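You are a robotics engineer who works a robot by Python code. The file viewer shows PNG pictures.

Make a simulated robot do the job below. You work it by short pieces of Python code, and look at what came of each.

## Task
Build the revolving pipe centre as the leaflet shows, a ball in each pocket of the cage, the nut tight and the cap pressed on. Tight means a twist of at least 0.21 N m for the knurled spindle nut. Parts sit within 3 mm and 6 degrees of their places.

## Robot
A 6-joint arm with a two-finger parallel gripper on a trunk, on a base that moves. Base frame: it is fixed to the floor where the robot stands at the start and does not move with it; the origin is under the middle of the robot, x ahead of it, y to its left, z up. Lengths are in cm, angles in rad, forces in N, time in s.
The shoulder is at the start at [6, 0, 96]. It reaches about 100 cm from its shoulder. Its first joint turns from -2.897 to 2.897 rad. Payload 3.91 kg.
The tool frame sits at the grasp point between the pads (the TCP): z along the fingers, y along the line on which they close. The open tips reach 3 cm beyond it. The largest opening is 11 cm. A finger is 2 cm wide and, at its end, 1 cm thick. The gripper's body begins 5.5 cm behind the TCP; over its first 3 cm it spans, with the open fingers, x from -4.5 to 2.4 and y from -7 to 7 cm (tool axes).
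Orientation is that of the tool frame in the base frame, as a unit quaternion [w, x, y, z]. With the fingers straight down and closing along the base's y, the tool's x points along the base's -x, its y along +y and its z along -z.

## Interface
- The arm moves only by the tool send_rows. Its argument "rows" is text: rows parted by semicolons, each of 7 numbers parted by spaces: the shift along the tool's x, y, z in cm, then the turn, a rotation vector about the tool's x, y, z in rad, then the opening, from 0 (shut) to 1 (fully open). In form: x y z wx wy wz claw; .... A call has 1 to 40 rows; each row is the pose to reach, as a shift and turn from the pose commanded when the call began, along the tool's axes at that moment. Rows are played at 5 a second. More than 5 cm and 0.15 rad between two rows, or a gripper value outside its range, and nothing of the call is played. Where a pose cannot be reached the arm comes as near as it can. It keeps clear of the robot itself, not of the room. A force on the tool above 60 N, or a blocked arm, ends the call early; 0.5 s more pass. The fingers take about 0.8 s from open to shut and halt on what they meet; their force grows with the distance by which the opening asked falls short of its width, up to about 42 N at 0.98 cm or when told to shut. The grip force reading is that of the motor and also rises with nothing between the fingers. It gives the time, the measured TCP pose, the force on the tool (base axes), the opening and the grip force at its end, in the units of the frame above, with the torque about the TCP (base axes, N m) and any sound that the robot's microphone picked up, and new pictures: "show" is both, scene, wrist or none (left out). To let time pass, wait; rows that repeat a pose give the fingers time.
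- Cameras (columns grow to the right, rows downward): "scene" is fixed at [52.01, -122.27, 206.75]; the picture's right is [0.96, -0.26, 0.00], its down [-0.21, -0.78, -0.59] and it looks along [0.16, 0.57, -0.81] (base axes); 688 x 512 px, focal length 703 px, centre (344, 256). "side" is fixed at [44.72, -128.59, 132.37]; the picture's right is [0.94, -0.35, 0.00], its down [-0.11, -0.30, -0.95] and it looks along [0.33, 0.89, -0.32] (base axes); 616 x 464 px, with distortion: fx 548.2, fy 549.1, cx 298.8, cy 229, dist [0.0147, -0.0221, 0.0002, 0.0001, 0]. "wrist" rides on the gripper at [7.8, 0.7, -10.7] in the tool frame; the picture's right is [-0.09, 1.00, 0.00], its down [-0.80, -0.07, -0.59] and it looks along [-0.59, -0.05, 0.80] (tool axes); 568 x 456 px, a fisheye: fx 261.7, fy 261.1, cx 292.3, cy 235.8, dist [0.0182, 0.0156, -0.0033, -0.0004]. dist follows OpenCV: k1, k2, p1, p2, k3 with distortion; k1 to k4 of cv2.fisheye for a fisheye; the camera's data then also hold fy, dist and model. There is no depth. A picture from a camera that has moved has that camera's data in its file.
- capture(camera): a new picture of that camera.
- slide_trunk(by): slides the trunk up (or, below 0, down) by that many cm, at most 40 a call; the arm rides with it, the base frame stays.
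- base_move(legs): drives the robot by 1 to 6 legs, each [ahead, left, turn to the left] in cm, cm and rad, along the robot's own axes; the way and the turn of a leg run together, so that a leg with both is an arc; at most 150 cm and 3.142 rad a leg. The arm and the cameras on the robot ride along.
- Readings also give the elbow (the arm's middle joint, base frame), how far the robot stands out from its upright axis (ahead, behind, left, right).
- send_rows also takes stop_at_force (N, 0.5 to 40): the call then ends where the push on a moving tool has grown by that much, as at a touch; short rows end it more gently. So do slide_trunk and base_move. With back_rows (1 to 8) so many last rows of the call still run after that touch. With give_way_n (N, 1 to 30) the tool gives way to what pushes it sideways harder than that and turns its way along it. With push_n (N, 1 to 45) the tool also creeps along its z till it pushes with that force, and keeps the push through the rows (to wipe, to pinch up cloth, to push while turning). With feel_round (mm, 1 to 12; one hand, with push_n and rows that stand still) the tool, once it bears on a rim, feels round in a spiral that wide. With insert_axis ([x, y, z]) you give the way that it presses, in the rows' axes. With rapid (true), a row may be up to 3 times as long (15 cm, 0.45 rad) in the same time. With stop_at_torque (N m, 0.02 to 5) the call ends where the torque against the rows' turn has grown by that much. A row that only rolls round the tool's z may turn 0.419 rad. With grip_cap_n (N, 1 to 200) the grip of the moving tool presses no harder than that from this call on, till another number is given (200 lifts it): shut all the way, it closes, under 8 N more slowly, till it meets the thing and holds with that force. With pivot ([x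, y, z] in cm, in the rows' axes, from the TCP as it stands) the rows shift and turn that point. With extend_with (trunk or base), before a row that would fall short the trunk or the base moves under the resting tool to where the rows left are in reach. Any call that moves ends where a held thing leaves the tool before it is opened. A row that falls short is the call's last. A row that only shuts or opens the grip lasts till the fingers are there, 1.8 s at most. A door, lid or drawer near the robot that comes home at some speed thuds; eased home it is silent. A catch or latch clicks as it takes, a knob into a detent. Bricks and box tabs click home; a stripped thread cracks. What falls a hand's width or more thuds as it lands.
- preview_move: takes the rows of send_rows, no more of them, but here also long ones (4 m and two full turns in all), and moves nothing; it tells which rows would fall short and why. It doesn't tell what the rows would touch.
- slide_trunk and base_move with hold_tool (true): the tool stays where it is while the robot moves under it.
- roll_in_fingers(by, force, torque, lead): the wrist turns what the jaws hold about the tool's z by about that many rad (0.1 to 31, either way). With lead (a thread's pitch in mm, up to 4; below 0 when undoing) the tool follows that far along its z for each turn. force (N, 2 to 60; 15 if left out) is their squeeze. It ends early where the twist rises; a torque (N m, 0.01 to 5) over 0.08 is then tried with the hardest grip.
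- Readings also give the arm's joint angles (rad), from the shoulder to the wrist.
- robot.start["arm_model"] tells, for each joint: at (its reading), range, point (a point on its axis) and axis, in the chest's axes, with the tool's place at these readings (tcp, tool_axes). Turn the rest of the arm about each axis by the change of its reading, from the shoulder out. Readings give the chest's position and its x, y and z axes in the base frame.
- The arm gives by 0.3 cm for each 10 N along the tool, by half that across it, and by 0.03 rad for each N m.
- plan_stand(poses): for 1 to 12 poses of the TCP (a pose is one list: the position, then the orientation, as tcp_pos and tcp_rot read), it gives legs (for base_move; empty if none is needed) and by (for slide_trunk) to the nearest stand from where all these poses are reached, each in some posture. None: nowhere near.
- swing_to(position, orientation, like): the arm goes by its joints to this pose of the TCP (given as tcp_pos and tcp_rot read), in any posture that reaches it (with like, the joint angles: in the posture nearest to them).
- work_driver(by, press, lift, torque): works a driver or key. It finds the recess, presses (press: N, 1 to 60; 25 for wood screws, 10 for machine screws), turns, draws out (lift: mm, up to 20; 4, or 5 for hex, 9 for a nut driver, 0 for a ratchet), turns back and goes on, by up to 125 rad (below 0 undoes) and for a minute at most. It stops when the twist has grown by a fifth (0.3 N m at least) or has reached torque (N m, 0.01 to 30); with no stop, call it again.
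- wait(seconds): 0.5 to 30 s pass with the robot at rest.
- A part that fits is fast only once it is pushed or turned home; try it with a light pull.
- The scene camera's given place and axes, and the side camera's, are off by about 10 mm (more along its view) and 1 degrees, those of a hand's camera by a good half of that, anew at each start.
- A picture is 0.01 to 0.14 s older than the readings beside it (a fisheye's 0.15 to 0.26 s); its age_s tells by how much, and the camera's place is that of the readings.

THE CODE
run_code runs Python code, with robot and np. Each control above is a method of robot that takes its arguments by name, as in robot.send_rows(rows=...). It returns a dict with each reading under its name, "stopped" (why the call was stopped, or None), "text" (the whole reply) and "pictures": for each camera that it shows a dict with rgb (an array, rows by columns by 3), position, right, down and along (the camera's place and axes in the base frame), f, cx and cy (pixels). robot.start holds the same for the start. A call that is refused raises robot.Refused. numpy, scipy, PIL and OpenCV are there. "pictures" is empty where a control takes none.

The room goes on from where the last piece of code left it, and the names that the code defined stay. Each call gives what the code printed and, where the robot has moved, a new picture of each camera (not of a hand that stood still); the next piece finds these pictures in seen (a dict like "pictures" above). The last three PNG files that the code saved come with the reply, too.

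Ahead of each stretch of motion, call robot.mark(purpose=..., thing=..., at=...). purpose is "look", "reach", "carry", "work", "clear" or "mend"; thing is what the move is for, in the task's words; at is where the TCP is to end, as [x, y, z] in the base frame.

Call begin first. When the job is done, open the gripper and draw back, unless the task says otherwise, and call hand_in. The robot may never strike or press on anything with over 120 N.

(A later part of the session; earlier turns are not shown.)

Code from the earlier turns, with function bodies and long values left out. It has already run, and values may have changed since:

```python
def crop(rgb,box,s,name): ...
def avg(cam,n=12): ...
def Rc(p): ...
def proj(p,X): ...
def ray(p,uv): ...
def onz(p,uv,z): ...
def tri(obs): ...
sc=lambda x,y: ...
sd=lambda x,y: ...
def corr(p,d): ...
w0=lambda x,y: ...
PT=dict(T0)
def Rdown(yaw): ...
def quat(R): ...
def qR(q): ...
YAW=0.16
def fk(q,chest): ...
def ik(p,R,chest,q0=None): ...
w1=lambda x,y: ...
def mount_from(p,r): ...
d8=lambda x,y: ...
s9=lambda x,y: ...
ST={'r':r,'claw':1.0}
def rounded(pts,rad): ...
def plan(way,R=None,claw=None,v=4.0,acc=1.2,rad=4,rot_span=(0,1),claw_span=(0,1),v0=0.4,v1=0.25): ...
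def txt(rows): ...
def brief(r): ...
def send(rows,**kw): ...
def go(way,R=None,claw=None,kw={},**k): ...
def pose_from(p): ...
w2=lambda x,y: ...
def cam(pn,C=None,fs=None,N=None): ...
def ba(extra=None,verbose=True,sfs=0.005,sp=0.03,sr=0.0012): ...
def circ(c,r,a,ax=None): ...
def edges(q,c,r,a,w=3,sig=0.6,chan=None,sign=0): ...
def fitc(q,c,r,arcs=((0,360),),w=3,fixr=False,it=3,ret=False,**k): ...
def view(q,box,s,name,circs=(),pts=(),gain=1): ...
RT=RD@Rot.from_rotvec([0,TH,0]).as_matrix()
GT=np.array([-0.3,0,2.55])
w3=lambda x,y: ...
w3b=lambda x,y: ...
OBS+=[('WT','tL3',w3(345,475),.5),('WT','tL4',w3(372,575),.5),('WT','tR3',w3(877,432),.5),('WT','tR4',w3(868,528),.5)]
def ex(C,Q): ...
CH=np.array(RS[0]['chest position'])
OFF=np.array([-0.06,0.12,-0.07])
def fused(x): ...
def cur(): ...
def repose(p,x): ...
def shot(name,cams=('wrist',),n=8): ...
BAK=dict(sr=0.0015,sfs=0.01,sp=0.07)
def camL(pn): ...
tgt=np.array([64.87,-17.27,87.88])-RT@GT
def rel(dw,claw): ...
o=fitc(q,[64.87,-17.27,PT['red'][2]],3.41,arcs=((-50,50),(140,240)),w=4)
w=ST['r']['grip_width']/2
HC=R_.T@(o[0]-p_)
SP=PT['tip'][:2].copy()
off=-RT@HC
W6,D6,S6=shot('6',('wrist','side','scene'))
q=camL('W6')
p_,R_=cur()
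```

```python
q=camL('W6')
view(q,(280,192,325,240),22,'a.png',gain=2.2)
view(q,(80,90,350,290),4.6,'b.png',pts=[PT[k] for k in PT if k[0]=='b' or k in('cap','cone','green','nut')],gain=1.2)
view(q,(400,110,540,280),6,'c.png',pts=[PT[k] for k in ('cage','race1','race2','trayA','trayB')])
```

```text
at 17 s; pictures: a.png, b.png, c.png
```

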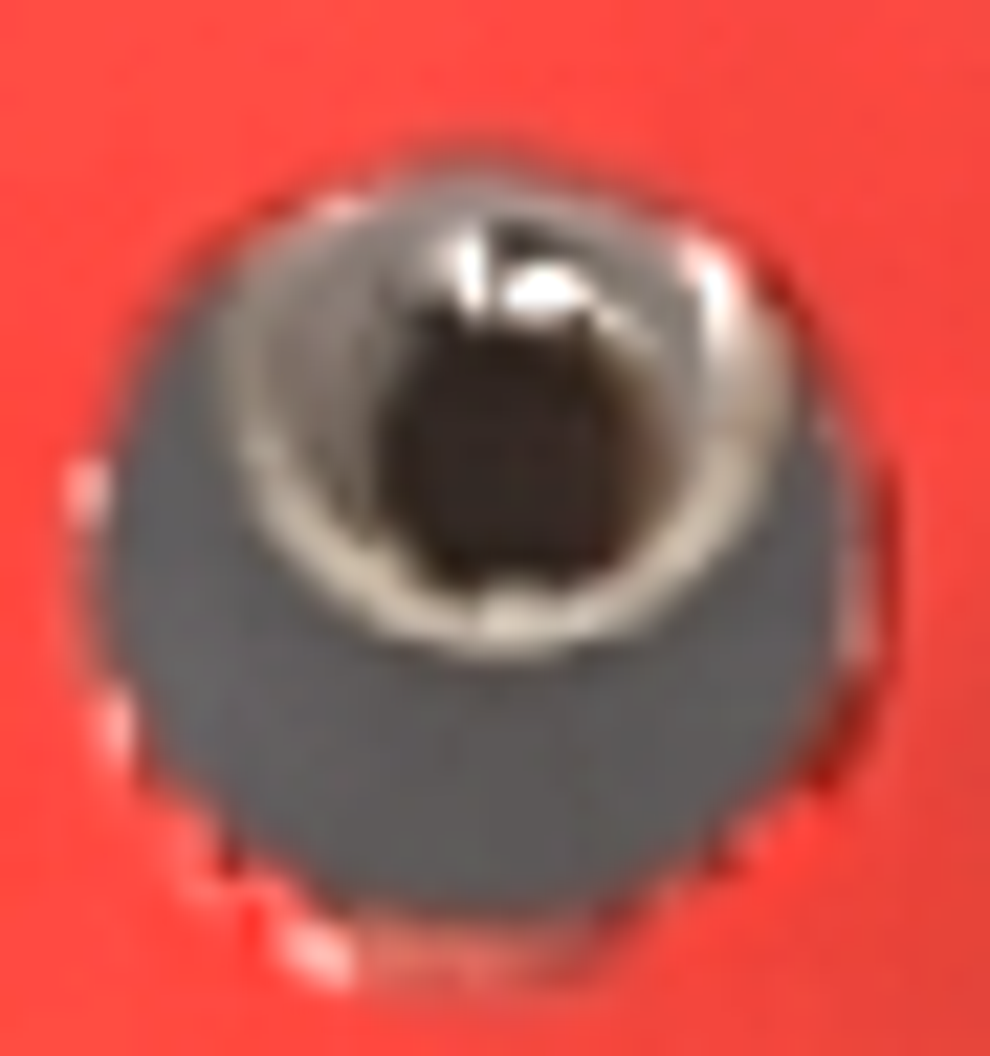

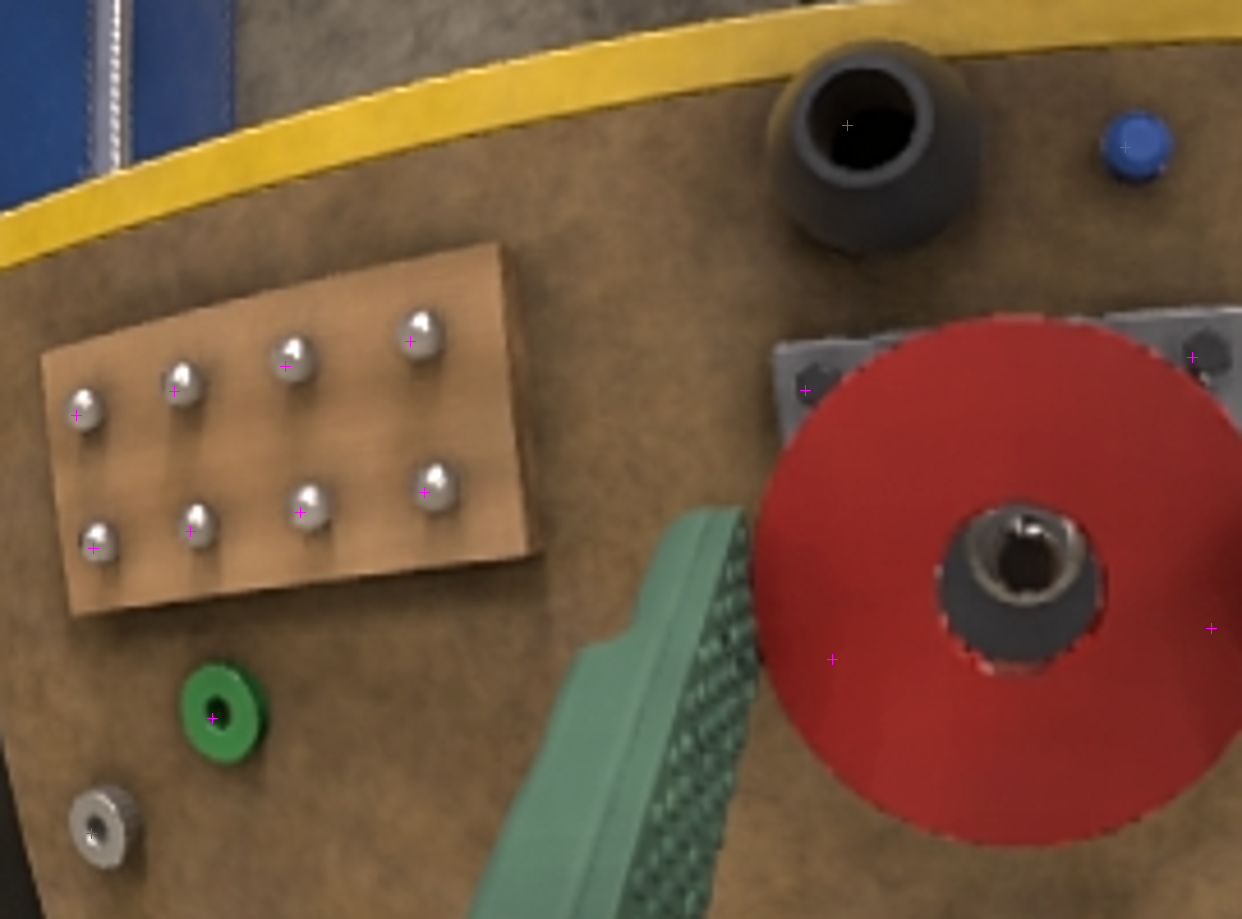

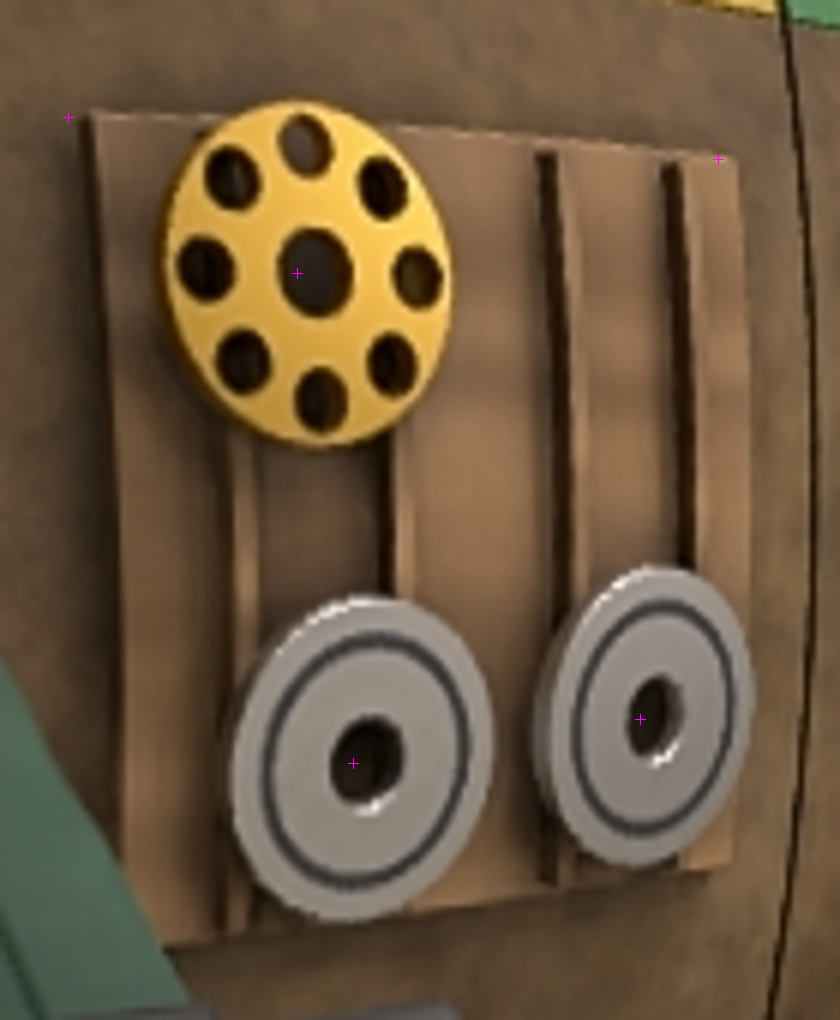

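```python
wb=lambda x,y:np.array([80+x/4.6-.5,90+y/4.6-.5]); wc=lambda x,y:np.array([400+x/6-.5,110+y/6-.5]); wa=lambda x,y:np.array([280+x/22-.5,192+y/22-.5])
for k,uv in dict(b0=wb(420,335),b1=wb(435,487),b2=wb(293,360),b3=wb(309,507),b4=wb(182,385),b5=wb(198,526),b6=wb(84,410),b7=wb(99,543),green=wb(219,713),nut=wb(97,830),cone=wb(862,118),cap=wb(1137,141),bolt0=wb(1205,354),bolt1=wb(818,386),
   cage=wc(316,272),race1=wc(655,719),race2=wc(367,762),trayA=wc(736,157),trayB=wc(91,113),shoulder=wa(506,385),tip=wa(515,452)).items():
    OBS.append(('W6',k,uv,.5))
print('read',ST['r']['tcp_pos'],'fk',fk(np.array(ST['r']['joint angles']),CH)[0]+OFF,'fused',cur()[0],'pic',W6['tcp'][0])
ba(ex,**BAK)
for k in ['cage','race1','race2','tip','shoulder','flange','trayA']: print(k,PT[k])
q=camL('W6'); p_,R_=cur()
od=fitc(q,p_+R_@HC,3.39,arcs=((-50,50),(140,240))); print('disc',od)
print('shoulder',onz(q,wa(506,385),PT['shoulder'][2]),'tip',onz(q,wa(515,452),PT['tip'][2]))
print('shoulder fit',fitc(q,onz(q,wa(506,385),PT['shoulder'][2]-.1)[0],1.0,arcs=((-85,95),),w=1.5,chan=[0,.5,.5],sign=-1))
```

```text
read [74.61, -45.94, 106.72] fk [ 74.54  -45.99  106.637] fused [ 74.563 -45.973 106.665] pic [ 74.574 -45.973 106.668]
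cost 50.23114317320356 n 359 fs [-0.004 -0.001 -0.001] fg [-0.022  0.1   -0.079]
scene [ 0.526 -0.214 -0.534] [ 0.449 -0.186  0.53 ]
side [-0.187  0.193 -0.272] [-0.151 -0.437 -0.224]
wrist [-0.419 -0.271  0.083] [-0.276 -0.304  0.321]
S0 rms 0.18  []
D0 rms 0.21  []
W0 rms 0.34 [ 0.1  -0.11  0.06 -0.3  -0.24  0.95] []
W1 rms 0.3 [-0.2   0.33  0.01  4.05  1.77 -0.38] []
WT rms 0.42  [('tL4', array([-0.1, -1.1])), ('tR4', array([0.2, 1.1]))]
D1 rms 0.89  []
W2 rms 0.25 [ 0.06 -0.02  0.07 -0.94 -1.02 -0.18] []
W3 rms 0.18 [-0.02  0.02 -0.01  0.19  0.37  0.96] []
S3 rms 0.08  []
D3 rms 0.17  []
W6 rms 0.18 [ 0.04 -0.17 -0.07 -1.27 -1.25  0.71] []
cage [ 65.681 -27.282  88.464]
race1 [ 74.469 -15.091  88.229]
race2 [ 76.306 -24.152  88.231]
tip [ 73.686 -46.169 102.533]
shoulder [ 73.702 -46.172  99.381]
flange [ 73.691 -46.17   91.91 ]
trayA [ 59.544 -12.556  86.761]
disc (array([ 73.731, -46.086, 104.695]), 3.403, 0.013)
shoulder [[ 73.702 -45.991  99.381]] tip [[ 73.625 -45.975 102.533]]
shoulder fit (array([ 73.682, -45.999,  99.281]), 0.982, 0.008)
at 17 s; pictures: none, as the robot has not moved
```

```python
p_,R_=cur(); d=np.array([-0.04,0.09,0])
go([p_+d+[0,0,-1.2],p_+d+[0,0,93.25-104.695]],R_,v=1.2,acc=0.4,rad=0.6,kw=dict(stop_at_force=6))
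W7,D7=shot('7',('wrist','side'))
q=camL('W7'); p_,R_=cur(); print(p_+R_@HC)
view(q,(200,120,400,300),5.5,'a.png',[(p_+R_@HC,3.39)],gain=1.4)
view(cam('D7'),(245,215,345,325),10,'b.png',[(p_+R_@HC,3.39)],gain=1.3)
```

```text
t 22.4 pos [74.48, -45.96, 95.41] rot [-0.038  0.446  0.159] F [-0.7, -1.0, -0.9] T [0.01, -0.05, -0.03] w 6.71 gf 21.8 stop stopped in row 12: the force on the tool changed by as much as was asked; the commanded pose now lies on the row's line, as far along as the tool got
    ["joints allow a turn about the tool's z of: [2.967, -2.793]", "stopped in row 12: the force on the tool changed by as much as was asked; the commanded pose now lies on the row's line, as far along as the tool got"]
[ 73.709 -46.111  93.432]
at 22 s; pictures: scene, wrist, side, a.png, b.png
```

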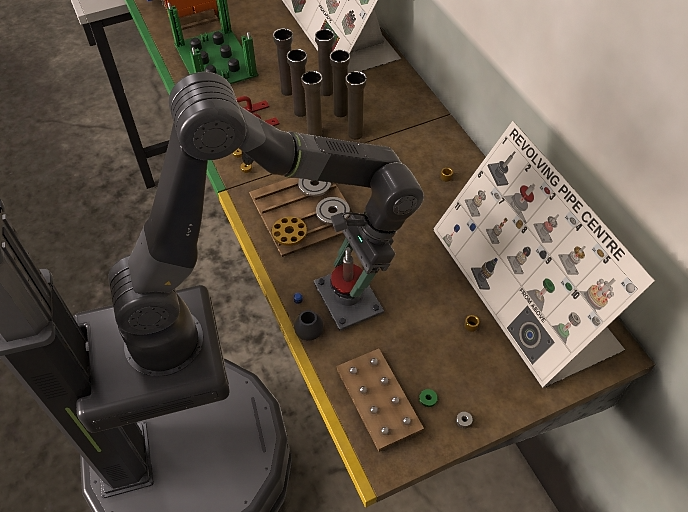

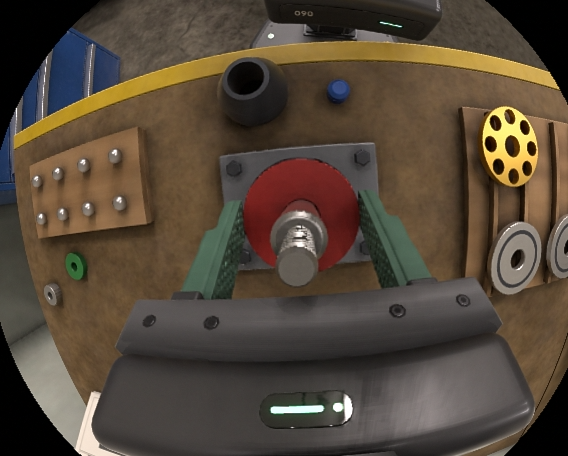

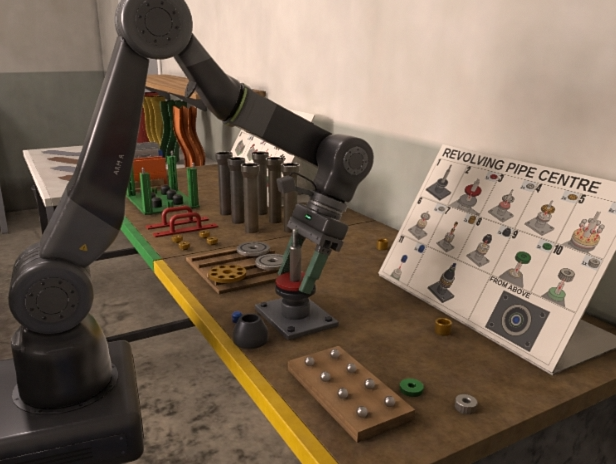

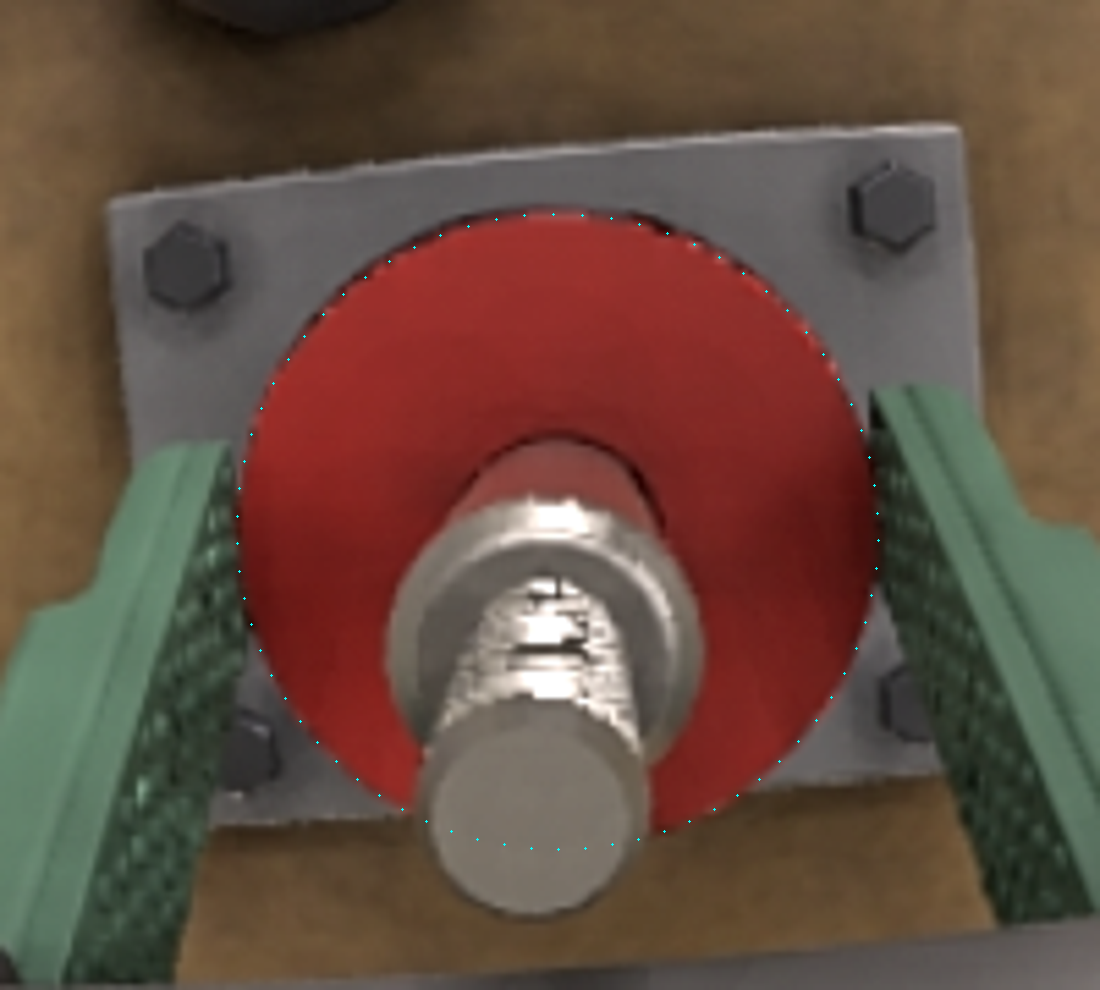

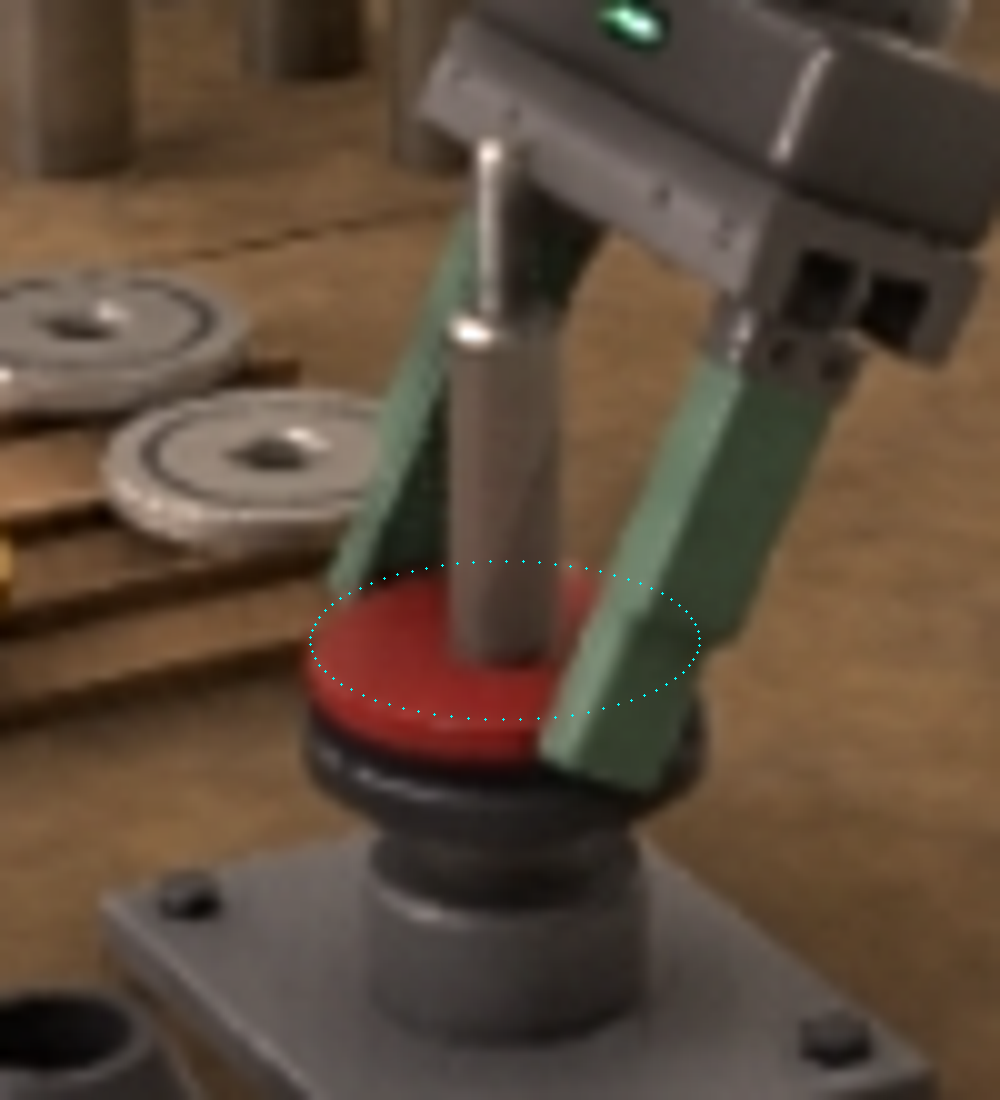

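```python
N_=np.array([np.cos(YAW),np.sin(YAW),0]); T_=np.array([-np.sin(YAW),np.cos(YAW),0]); Z_=np.array([0,0,1.])
p_,R_=cur()
robot.mark(purpose='clear',thing='red disc',at=list(p_+4*N_+3*Z_))
send([[0,0,0,0,0,0,0.80]])
robot.mark(purpose='reach',thing='lower race',at=list(PT['race2']-[0,0,.35]-RT@GT))
p_,R_=cur()
hov=PT['race2']+[0,0,3.6]-RT@GT
go([p_+4.6*N_+3.5*Z_,hov+[0,0,2.5]-4*T_,hov],RT,claw=0.80,rad=[2.5,4])
W8,D8,S8=shot('8',('wrist','side','scene'))
q=camL('W8')
o=fitc(q,PT['race2'],3.75,w=4); print(o); print(fitc(q,o[0],1.08,w=3))
view(q,(190,120,410,300),5,'a.png',[o[:2]])
view(cam('D8'),(245,215,345,325),10,'b.png',gain=1.3)
view(cam('W7'),(20,40,568,320),2.4,'c.png',pts=[PT[k] for k in PT if k!='red'])
```

```text
t 23.3 pos [74.51, -45.94, 95.26] rot [-0.04   0.449  0.162] F [0.3, 0.4, 0.5] T [0.03, 0.03, 0.02] w 8.81 gf 0.0 stop None
    ['mean force: [-0.93, 0.16, 0.14]', "joints allow a turn about the tool's z of: [2.967, -2.793]"]
t 25.7 pos [77.08, -23.82, 94.27] rot [-0.042  0.448  0.162] F [0.1, 0.5, -1.1] T [0.0, -0.06, -0.02] w 8.81 gf 0.1 stop None
    ["joints allow a turn about the tool's z of: [2.618, -3.142]"]
(array([ 76.27 , -24.137,  88.231]), 3.753, 0.016)
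(array([ 76.262, -24.137,  88.231]), 1.023, 0.008)
at 26 s; pictures: scene, wrist, side, a.png, b.png, c.png
```

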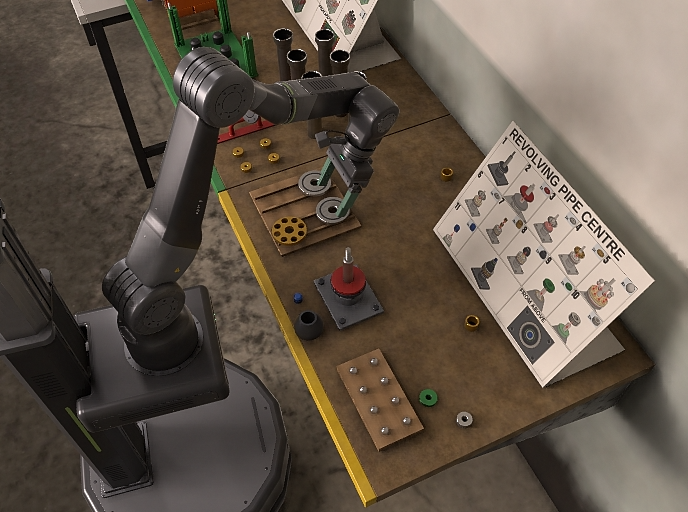

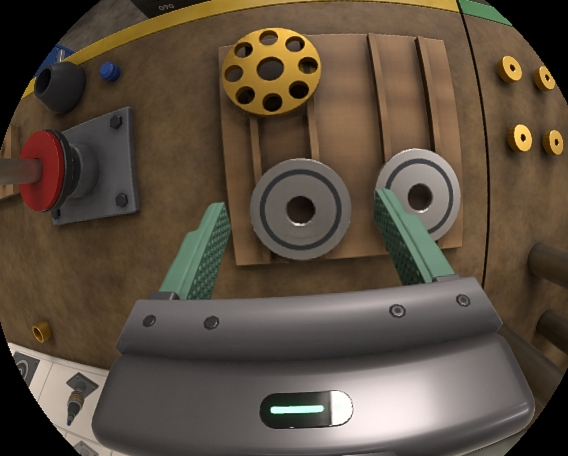

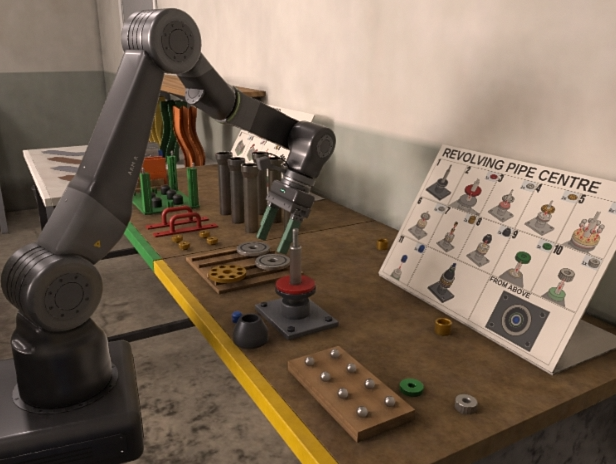

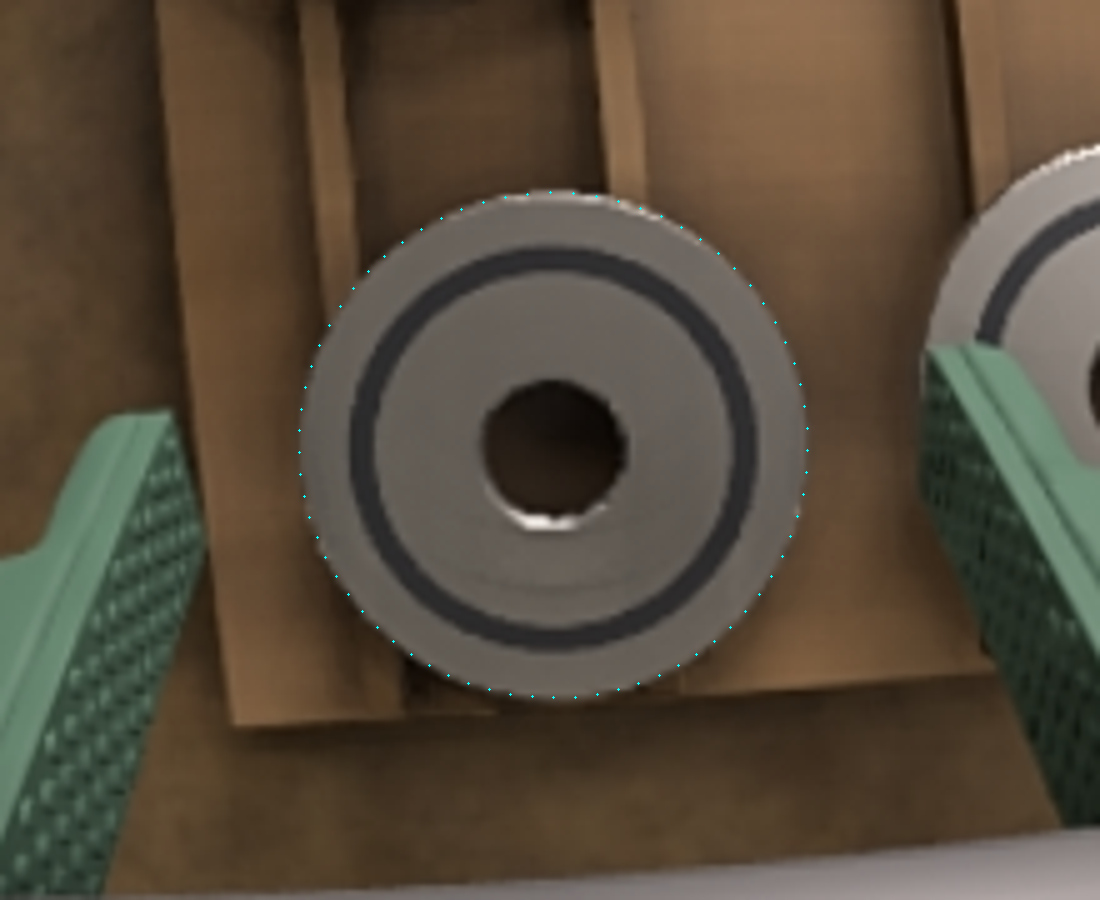

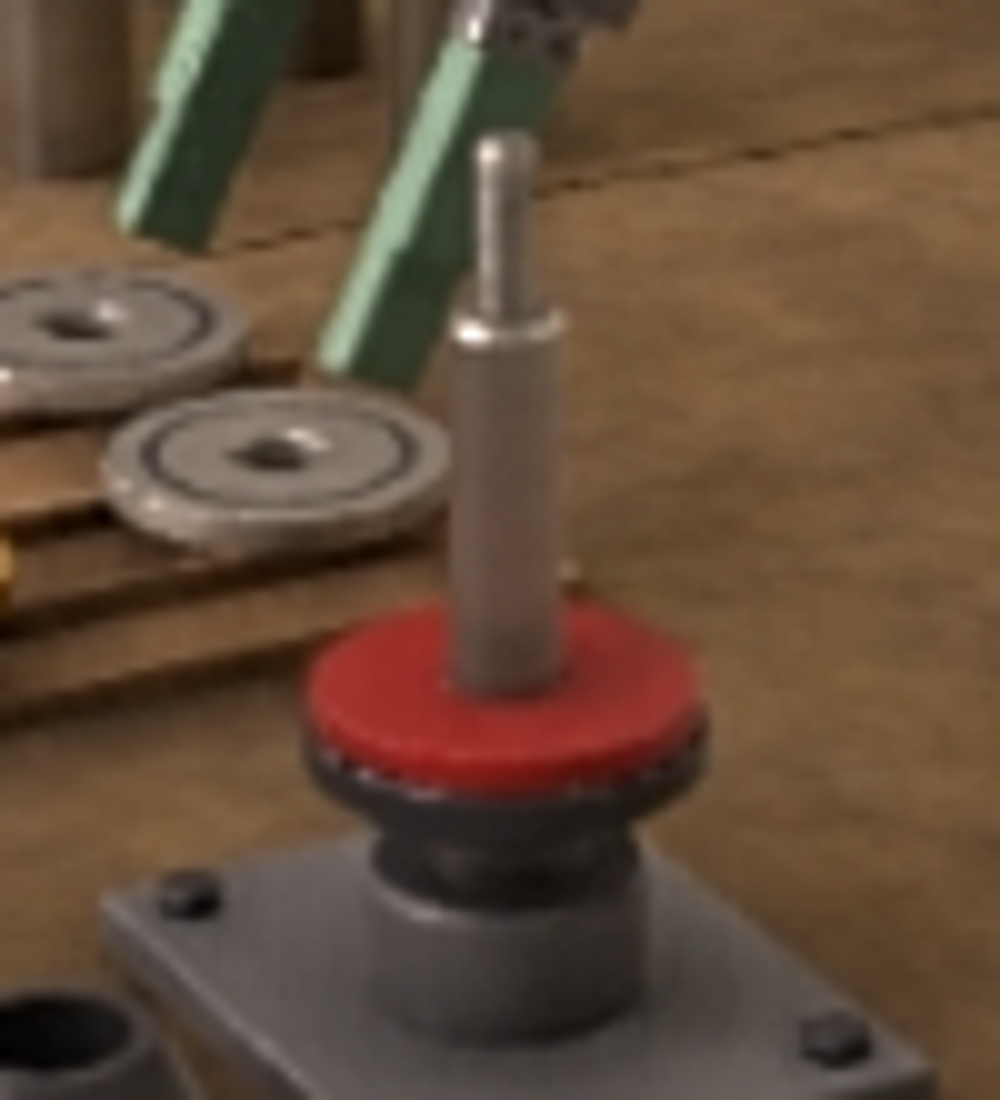

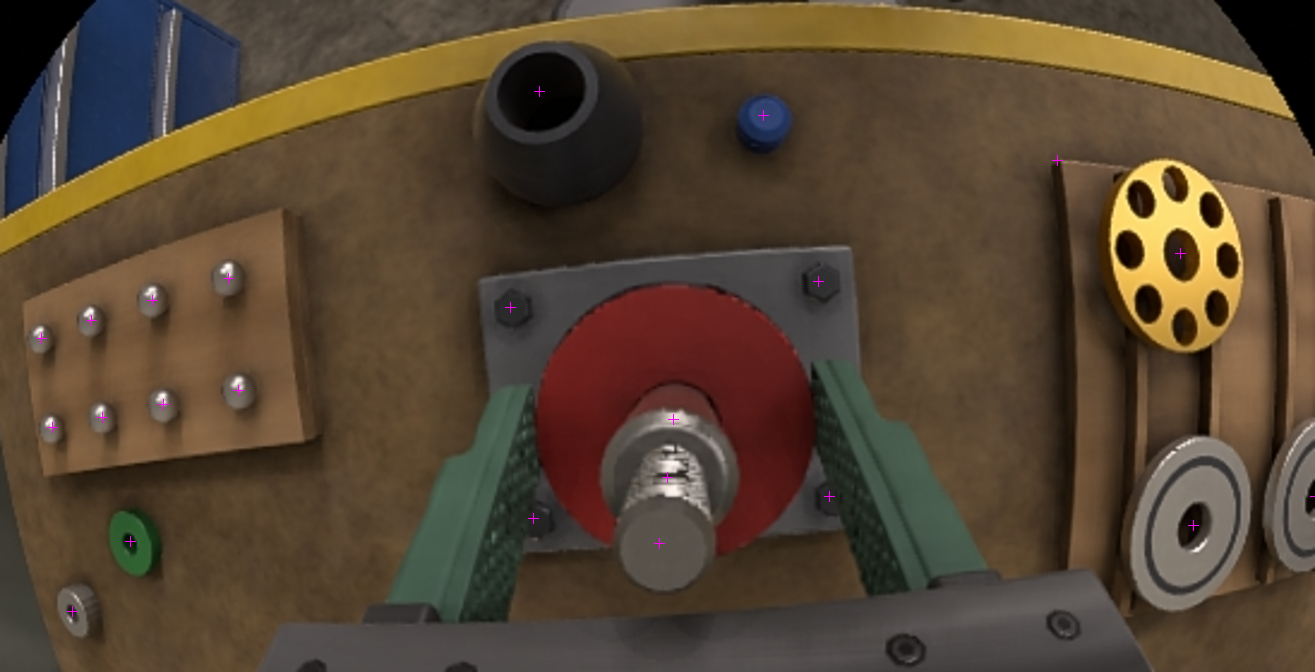

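```python
def grasp(tgt,R,claw,cap,v=1.3,via=1.8):
    p_,_=cur(); way=[tgt+[0,0,via],tgt] if p_[2]-tgt[2]>via+.5 else [tgt]
    rows=plan(way,R,claw,v=v,acc=0.45,rad=1.2,rot_span=(0,.6),claw_span=(0,.5),v1=0.15)
    rows.append(rows[-1][:6]+[0]); rows.append(rows[-1][:6]+[0])
    return send(rows,grip_cap_n=cap)
c=o[0].copy()
grasp(np.r_[c[:2],87.82]-RT@GT,RT,0.79,35)
W9=shot('9'); q=camL('W9'); p_,R_=cur()
o=fitc(q,c,3.75,arcs=((-50,50),(140,240)),w=3); print(o)
HC=R_.T@(o[0]-p_); print(HC)
view(q,(190,120,410,300),5,'a.png',[o[:2]])
def to_spindle(name,ztop,zend,R,way1):
    off=-R@HC; p_,_=cur()
    robot.mark(purpose='carry',thing=name,at=list(np.r_[SP,zend]+off))
    d=np.r_[p_[:2]-off[:2]-SP,0]; d/=np.linalg.norm(d)
    return go([p_+[0,0,way1],np.r_[SP,ztop+2.0]+off+9*d,np.r_[SP,ztop+1]+off+1.2*d,np.r_[SP,ztop]+off],R,rad=[6,6,2])
SP=np.array([73.70,-46.12])
if 7.2<ST['r']['grip_width']<7.7:
    to_spindle('lower race',104.5,93.3,RT,9)
    W10,D10=shot('10',('wrist','side')); q=camL('W10'); p_,R_=cur()
    od=fitc(q,p_+R_@HC,3.75,arcs=((-50,50),(140,240))); print('disc',od)
    view(q,(270,180,335,245),15,'b.png',[(np.r_[SP,99.28],1.0),(np.r_[SP,102.5],.5)],gain=1.6)
    view(cam('D10'),(245,185,345,285),10,'c.png',[(p_+R_@HC,3.75)])
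```

```text
t 27.9 pos [77.14, -24.03, 90.25] rot [-0.028  0.463  0.156] F [1.3, -0.7, 2.3] T [0.03, 0.02, 0.0] w 7.44 gf 33.2 stop None
    ['mean force: [0.82, -1.23, 1.77]', "joints allow a turn about the tool's z of: [2.618, -3.142]"]
(array([ 76.236, -24.126,  88.231]), 3.769, 0.009)
[-0.118  0.025  2.194]
t 31.4 pos [74.41, -45.96, 106.55] rot [-0.034  0.45   0.151] F [-0.6, 0.2, -2.6] T [0.02, 0.01, 0.01] w 7.44 gf 32.9 stop None
    ["joints allow a turn about the tool's z of: [2.967, -2.793]"]
disc (array([ 73.586, -46.092, 104.534]), 3.789, 0.015)
at 31 s; pictures: scene, wrist, side, a.png, b.png, c.png
```

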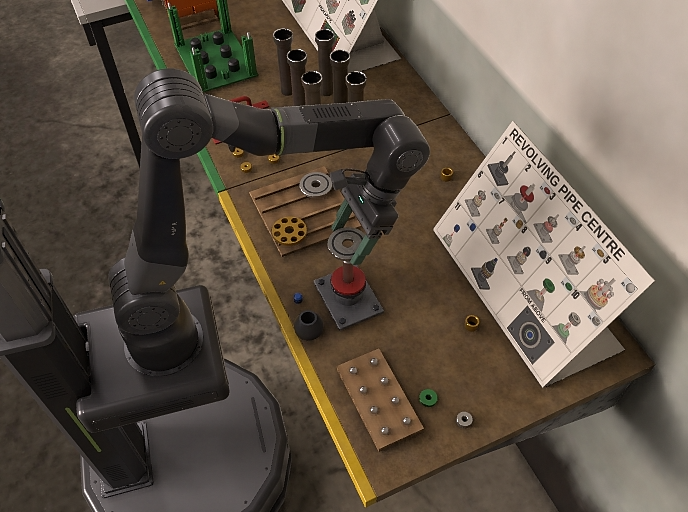

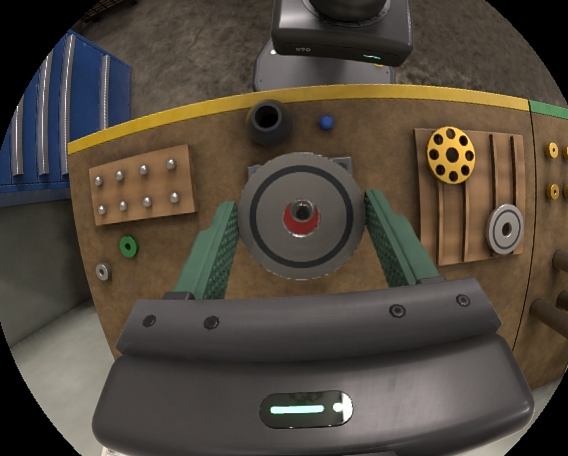

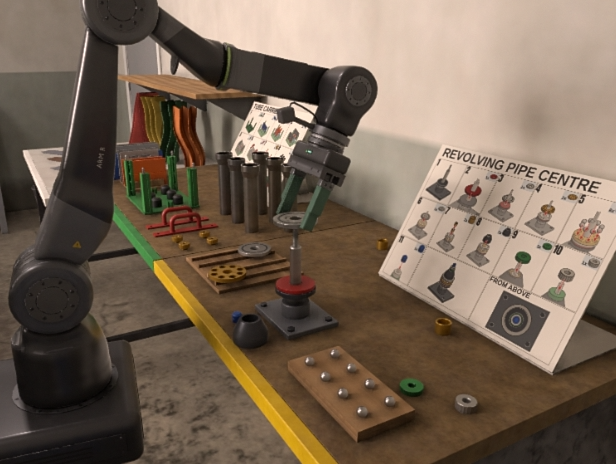

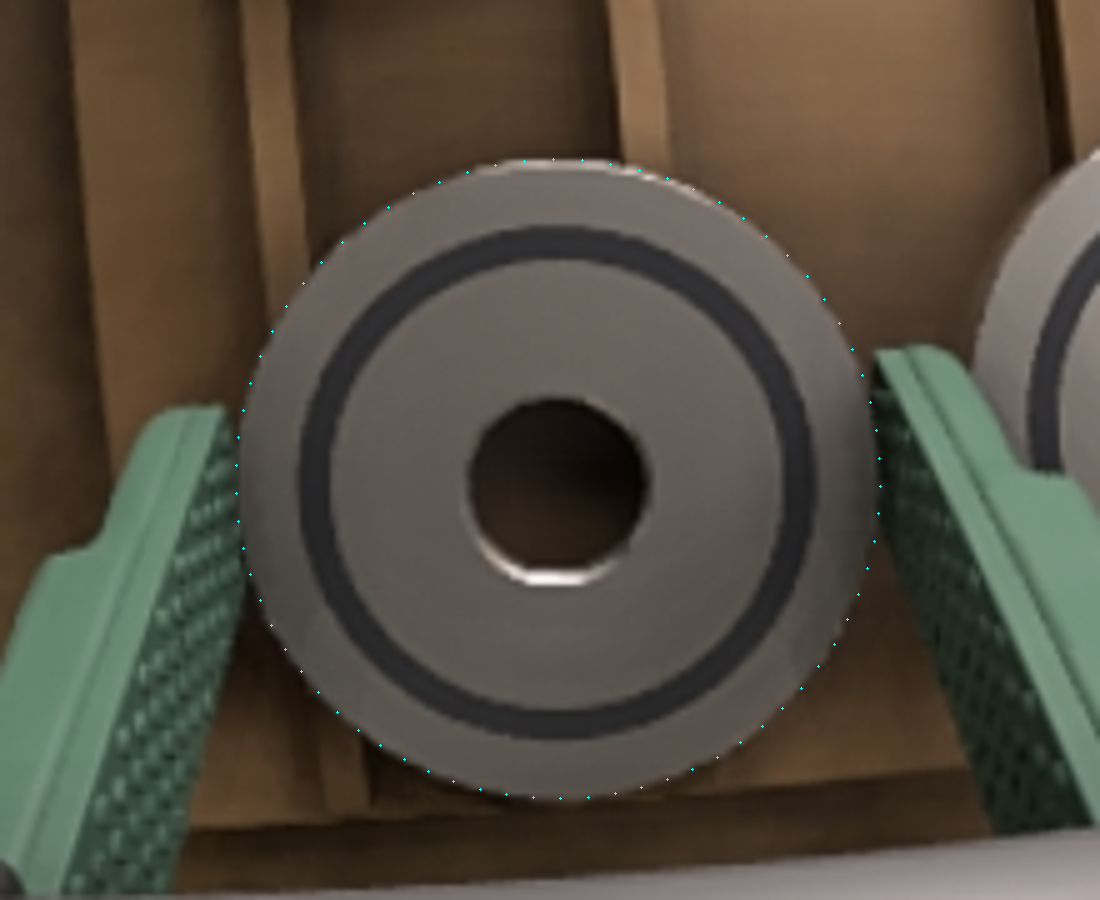

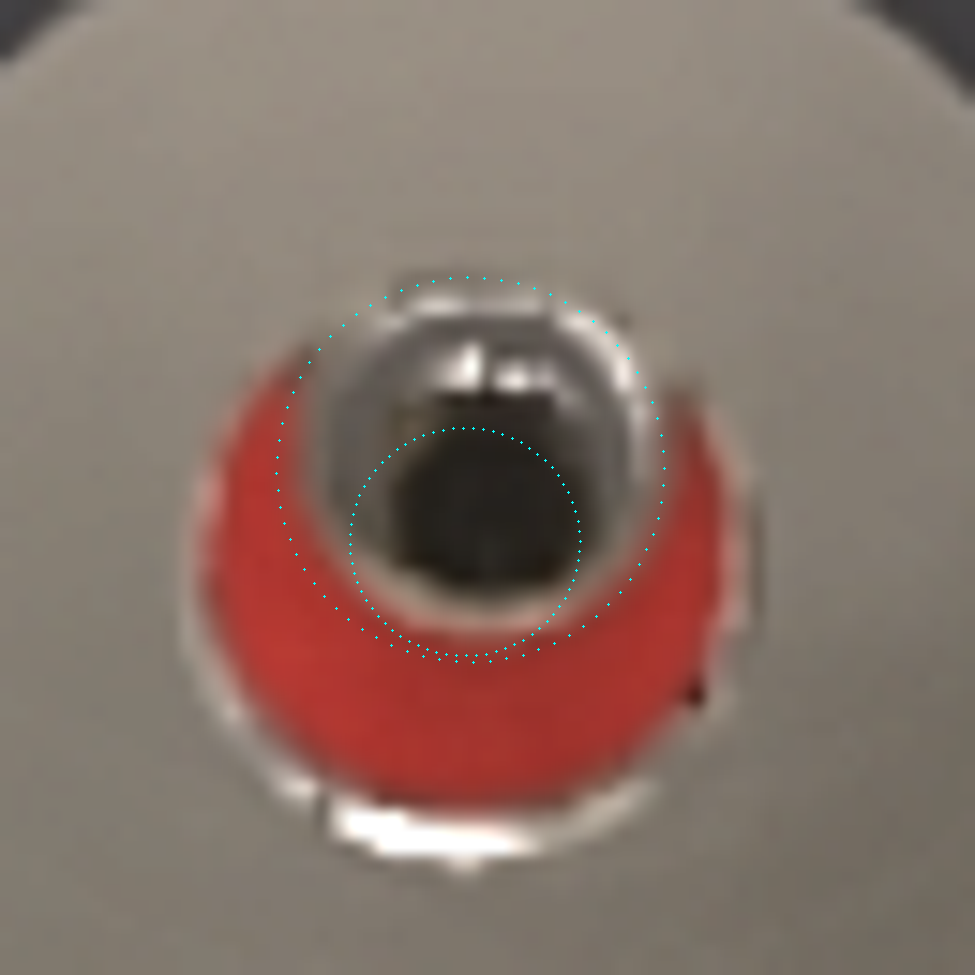

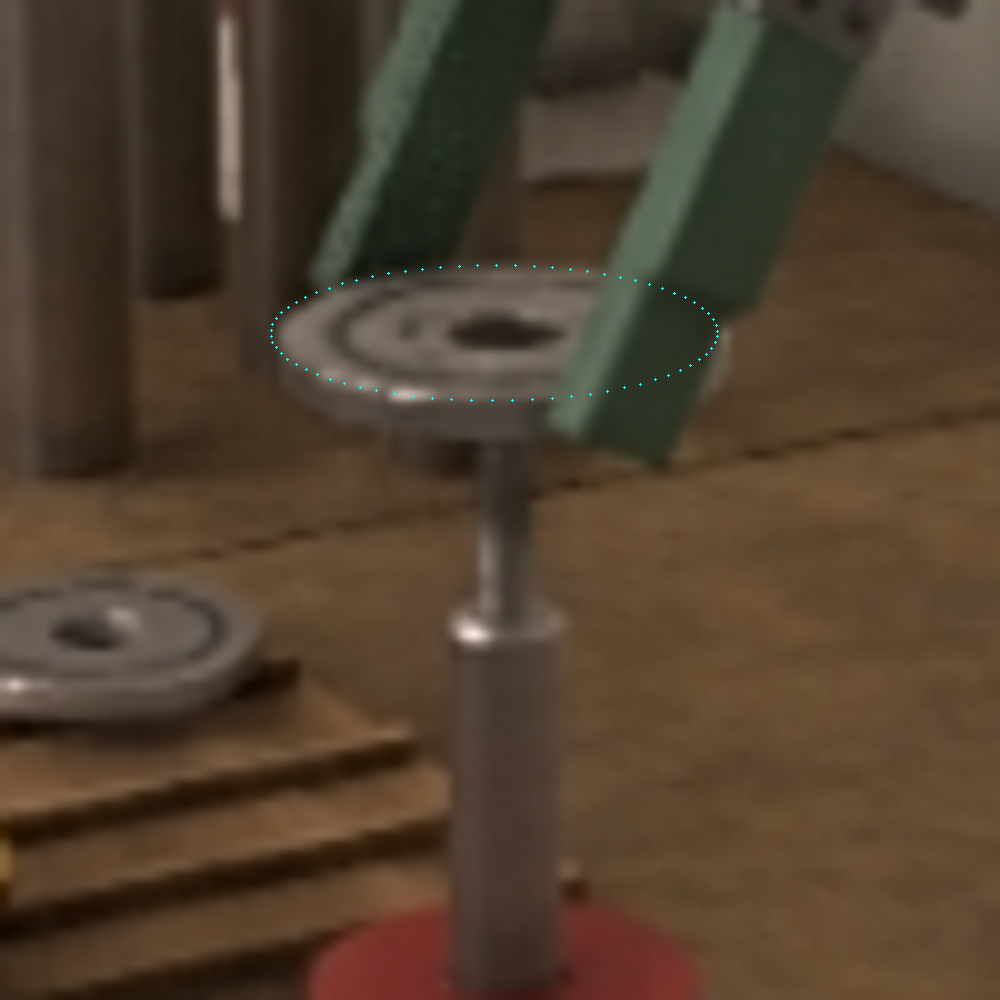

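```python
q=camL('W10')
sh=fitc(q,np.r_[SP+[-.1,.08],99.28],0.96,arcs=((-85,95),),w=2,chan=[1,-1,0],sign=1); print('shoulder',sh,'disc',od)
print('tip by eye',onz(q,[270+487/15-.5,180+508/15-.5],102.53), 'shoulder by eye',onz(q,[270+484/15-.5,180+452/15-.5],99.28))
for pn,qq in (('W8',cam('W8')),('W9',cam('W9')),('W6',cam('W6')),('W10',q),('S8',cam('S8'))):
    print(pn,fitc(qq,PT['race1'],1.03,w=4),)
S10=shot('10',('scene',)); print('S10',fitc(cam('S10'),PT['race1']+[.3,-.3,0],1.03,w=3))
view(cam('W8'),(350,120,500,270),6,'a.png',[(PT['race1'],3.75)]); view(cam('W9'),(350,120,520,290),5.3,'b.png',[(PT['race1'],3.75)]); view(q,(460,180,550,280),9,'c.png',[(PT['race1'],3.75)])
```

```text
shoulder (array([ 73.571, -46.057,  99.28 ]), 0.981, 0.007) disc (array([ 73.586, -46.092, 104.534]), 3.789, 0.015)
tip by eye [[ 73.539 -46.036 102.53 ]] shoulder by eye [[ 73.596 -46.058  99.28 ]]
W8 (array([ 74.402, -15.059,  88.229]), 1.054, 0.008)
W9 (array([ 74.41 , -15.328,  88.229]), 0.864, 0.018)
W6 (array([ 74.411, -15.084,  88.229]), 1.009, 0.019)
W10 (array([ 74.469, -15.495,  88.229]), 1.024, 0.028)
S8 (array([ 74.419, -15.181,  88.229]), 0.999, 0.051)
S10 (array([ 74.552, -15.783,  88.229]), 0.983, 0.028)
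at 31 s; pictures: a.png, b.png, c.png
```

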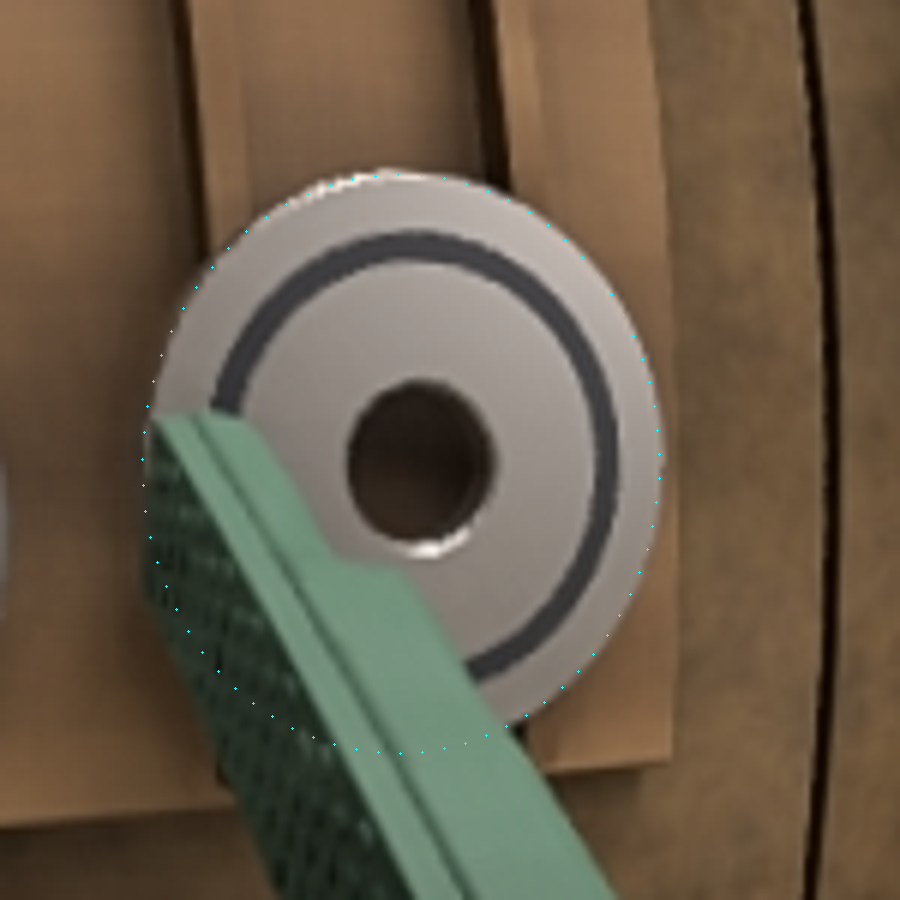

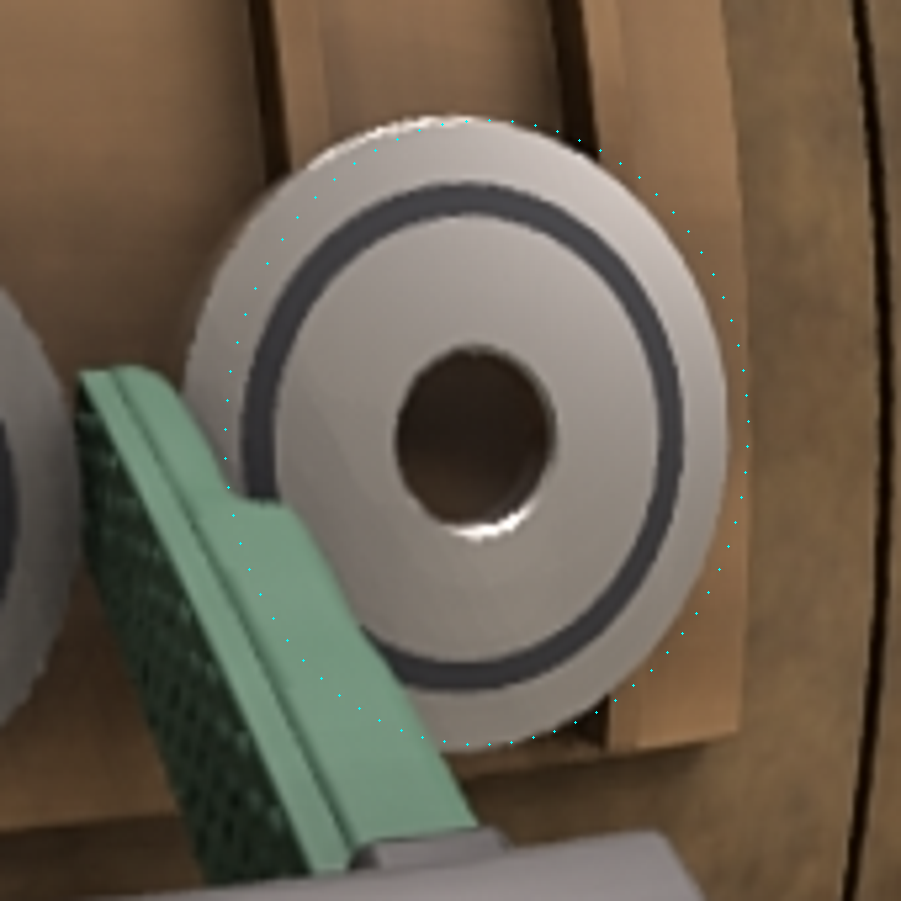

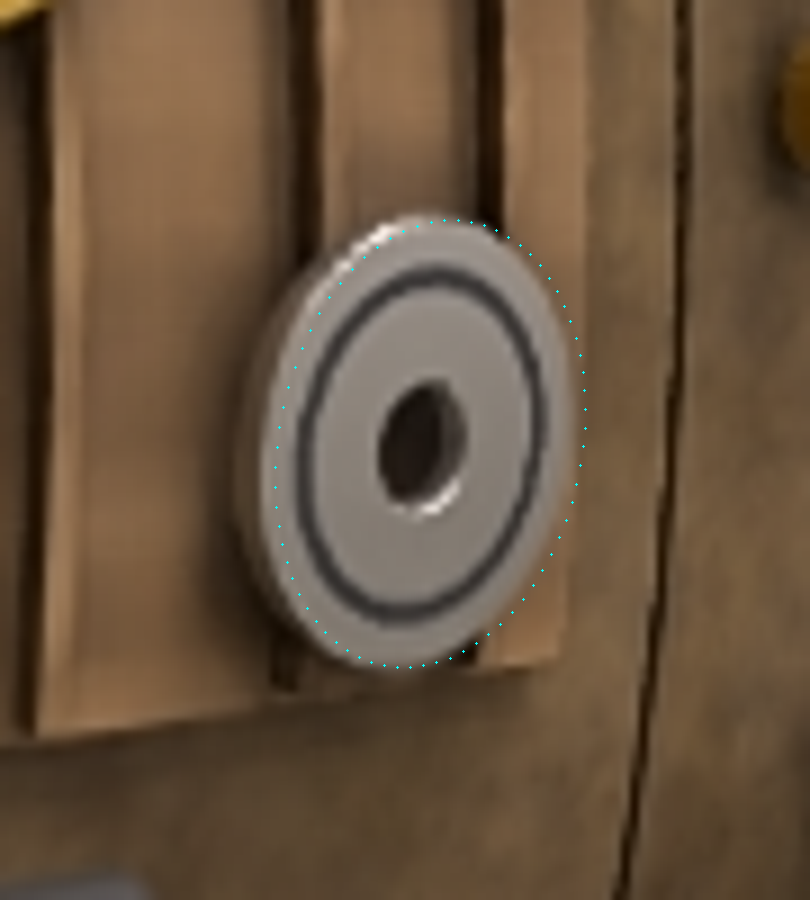

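```python
def lower(d,dz,F=5,v=1.2,first=1.0):
    p_,R_=cur(); d=np.r_[d[:2],0]
    return go([p_+d+[0,0,-first],p_+d+[0,0,dz]],R_,v=v,acc=0.12,rad=0.5,v0=0.6,v1=0.08,kw=dict(stop_at_force=F))
lower(sh[0]-od[0],93.15-od[0][2])
W11,D11=shot('11',('wrist','side'))
q=camL('W11'); p_,R_=cur(); print(p_+R_@HC)
view(q,(200,120,400,300),5.5,'a.png',[(p_+R_@HC,3.77)],gain=1.4)
view(cam('D11'),(245,215,345,325),10,'b.png',[(p_+R_@HC,3.77)],gain=1.3)
```

```text
t 36.9 pos [74.54, -45.99, 95.48] rot [-0.03   0.454  0.154] F [0.3, -0.9, -0.6] T [0.0, 0.01, 0.01] w 7.44 gf 33.1 stop stopped in row 16: the force on the tool changed by as much as was asked; the commanded pose now lies on the row's line, as far along as the tool got
    ["joints allow a turn about the tool's z of: [2.967, -2.793]", "stopped in row 16: the force on the tool changed by as much as was asked; the commanded pose now lies on the row's line, as far along as the tool got"]
[ 73.66  -46.076  93.46 ]
at 37 s; pictures: scene, wrist, side, a.png, b.png
```

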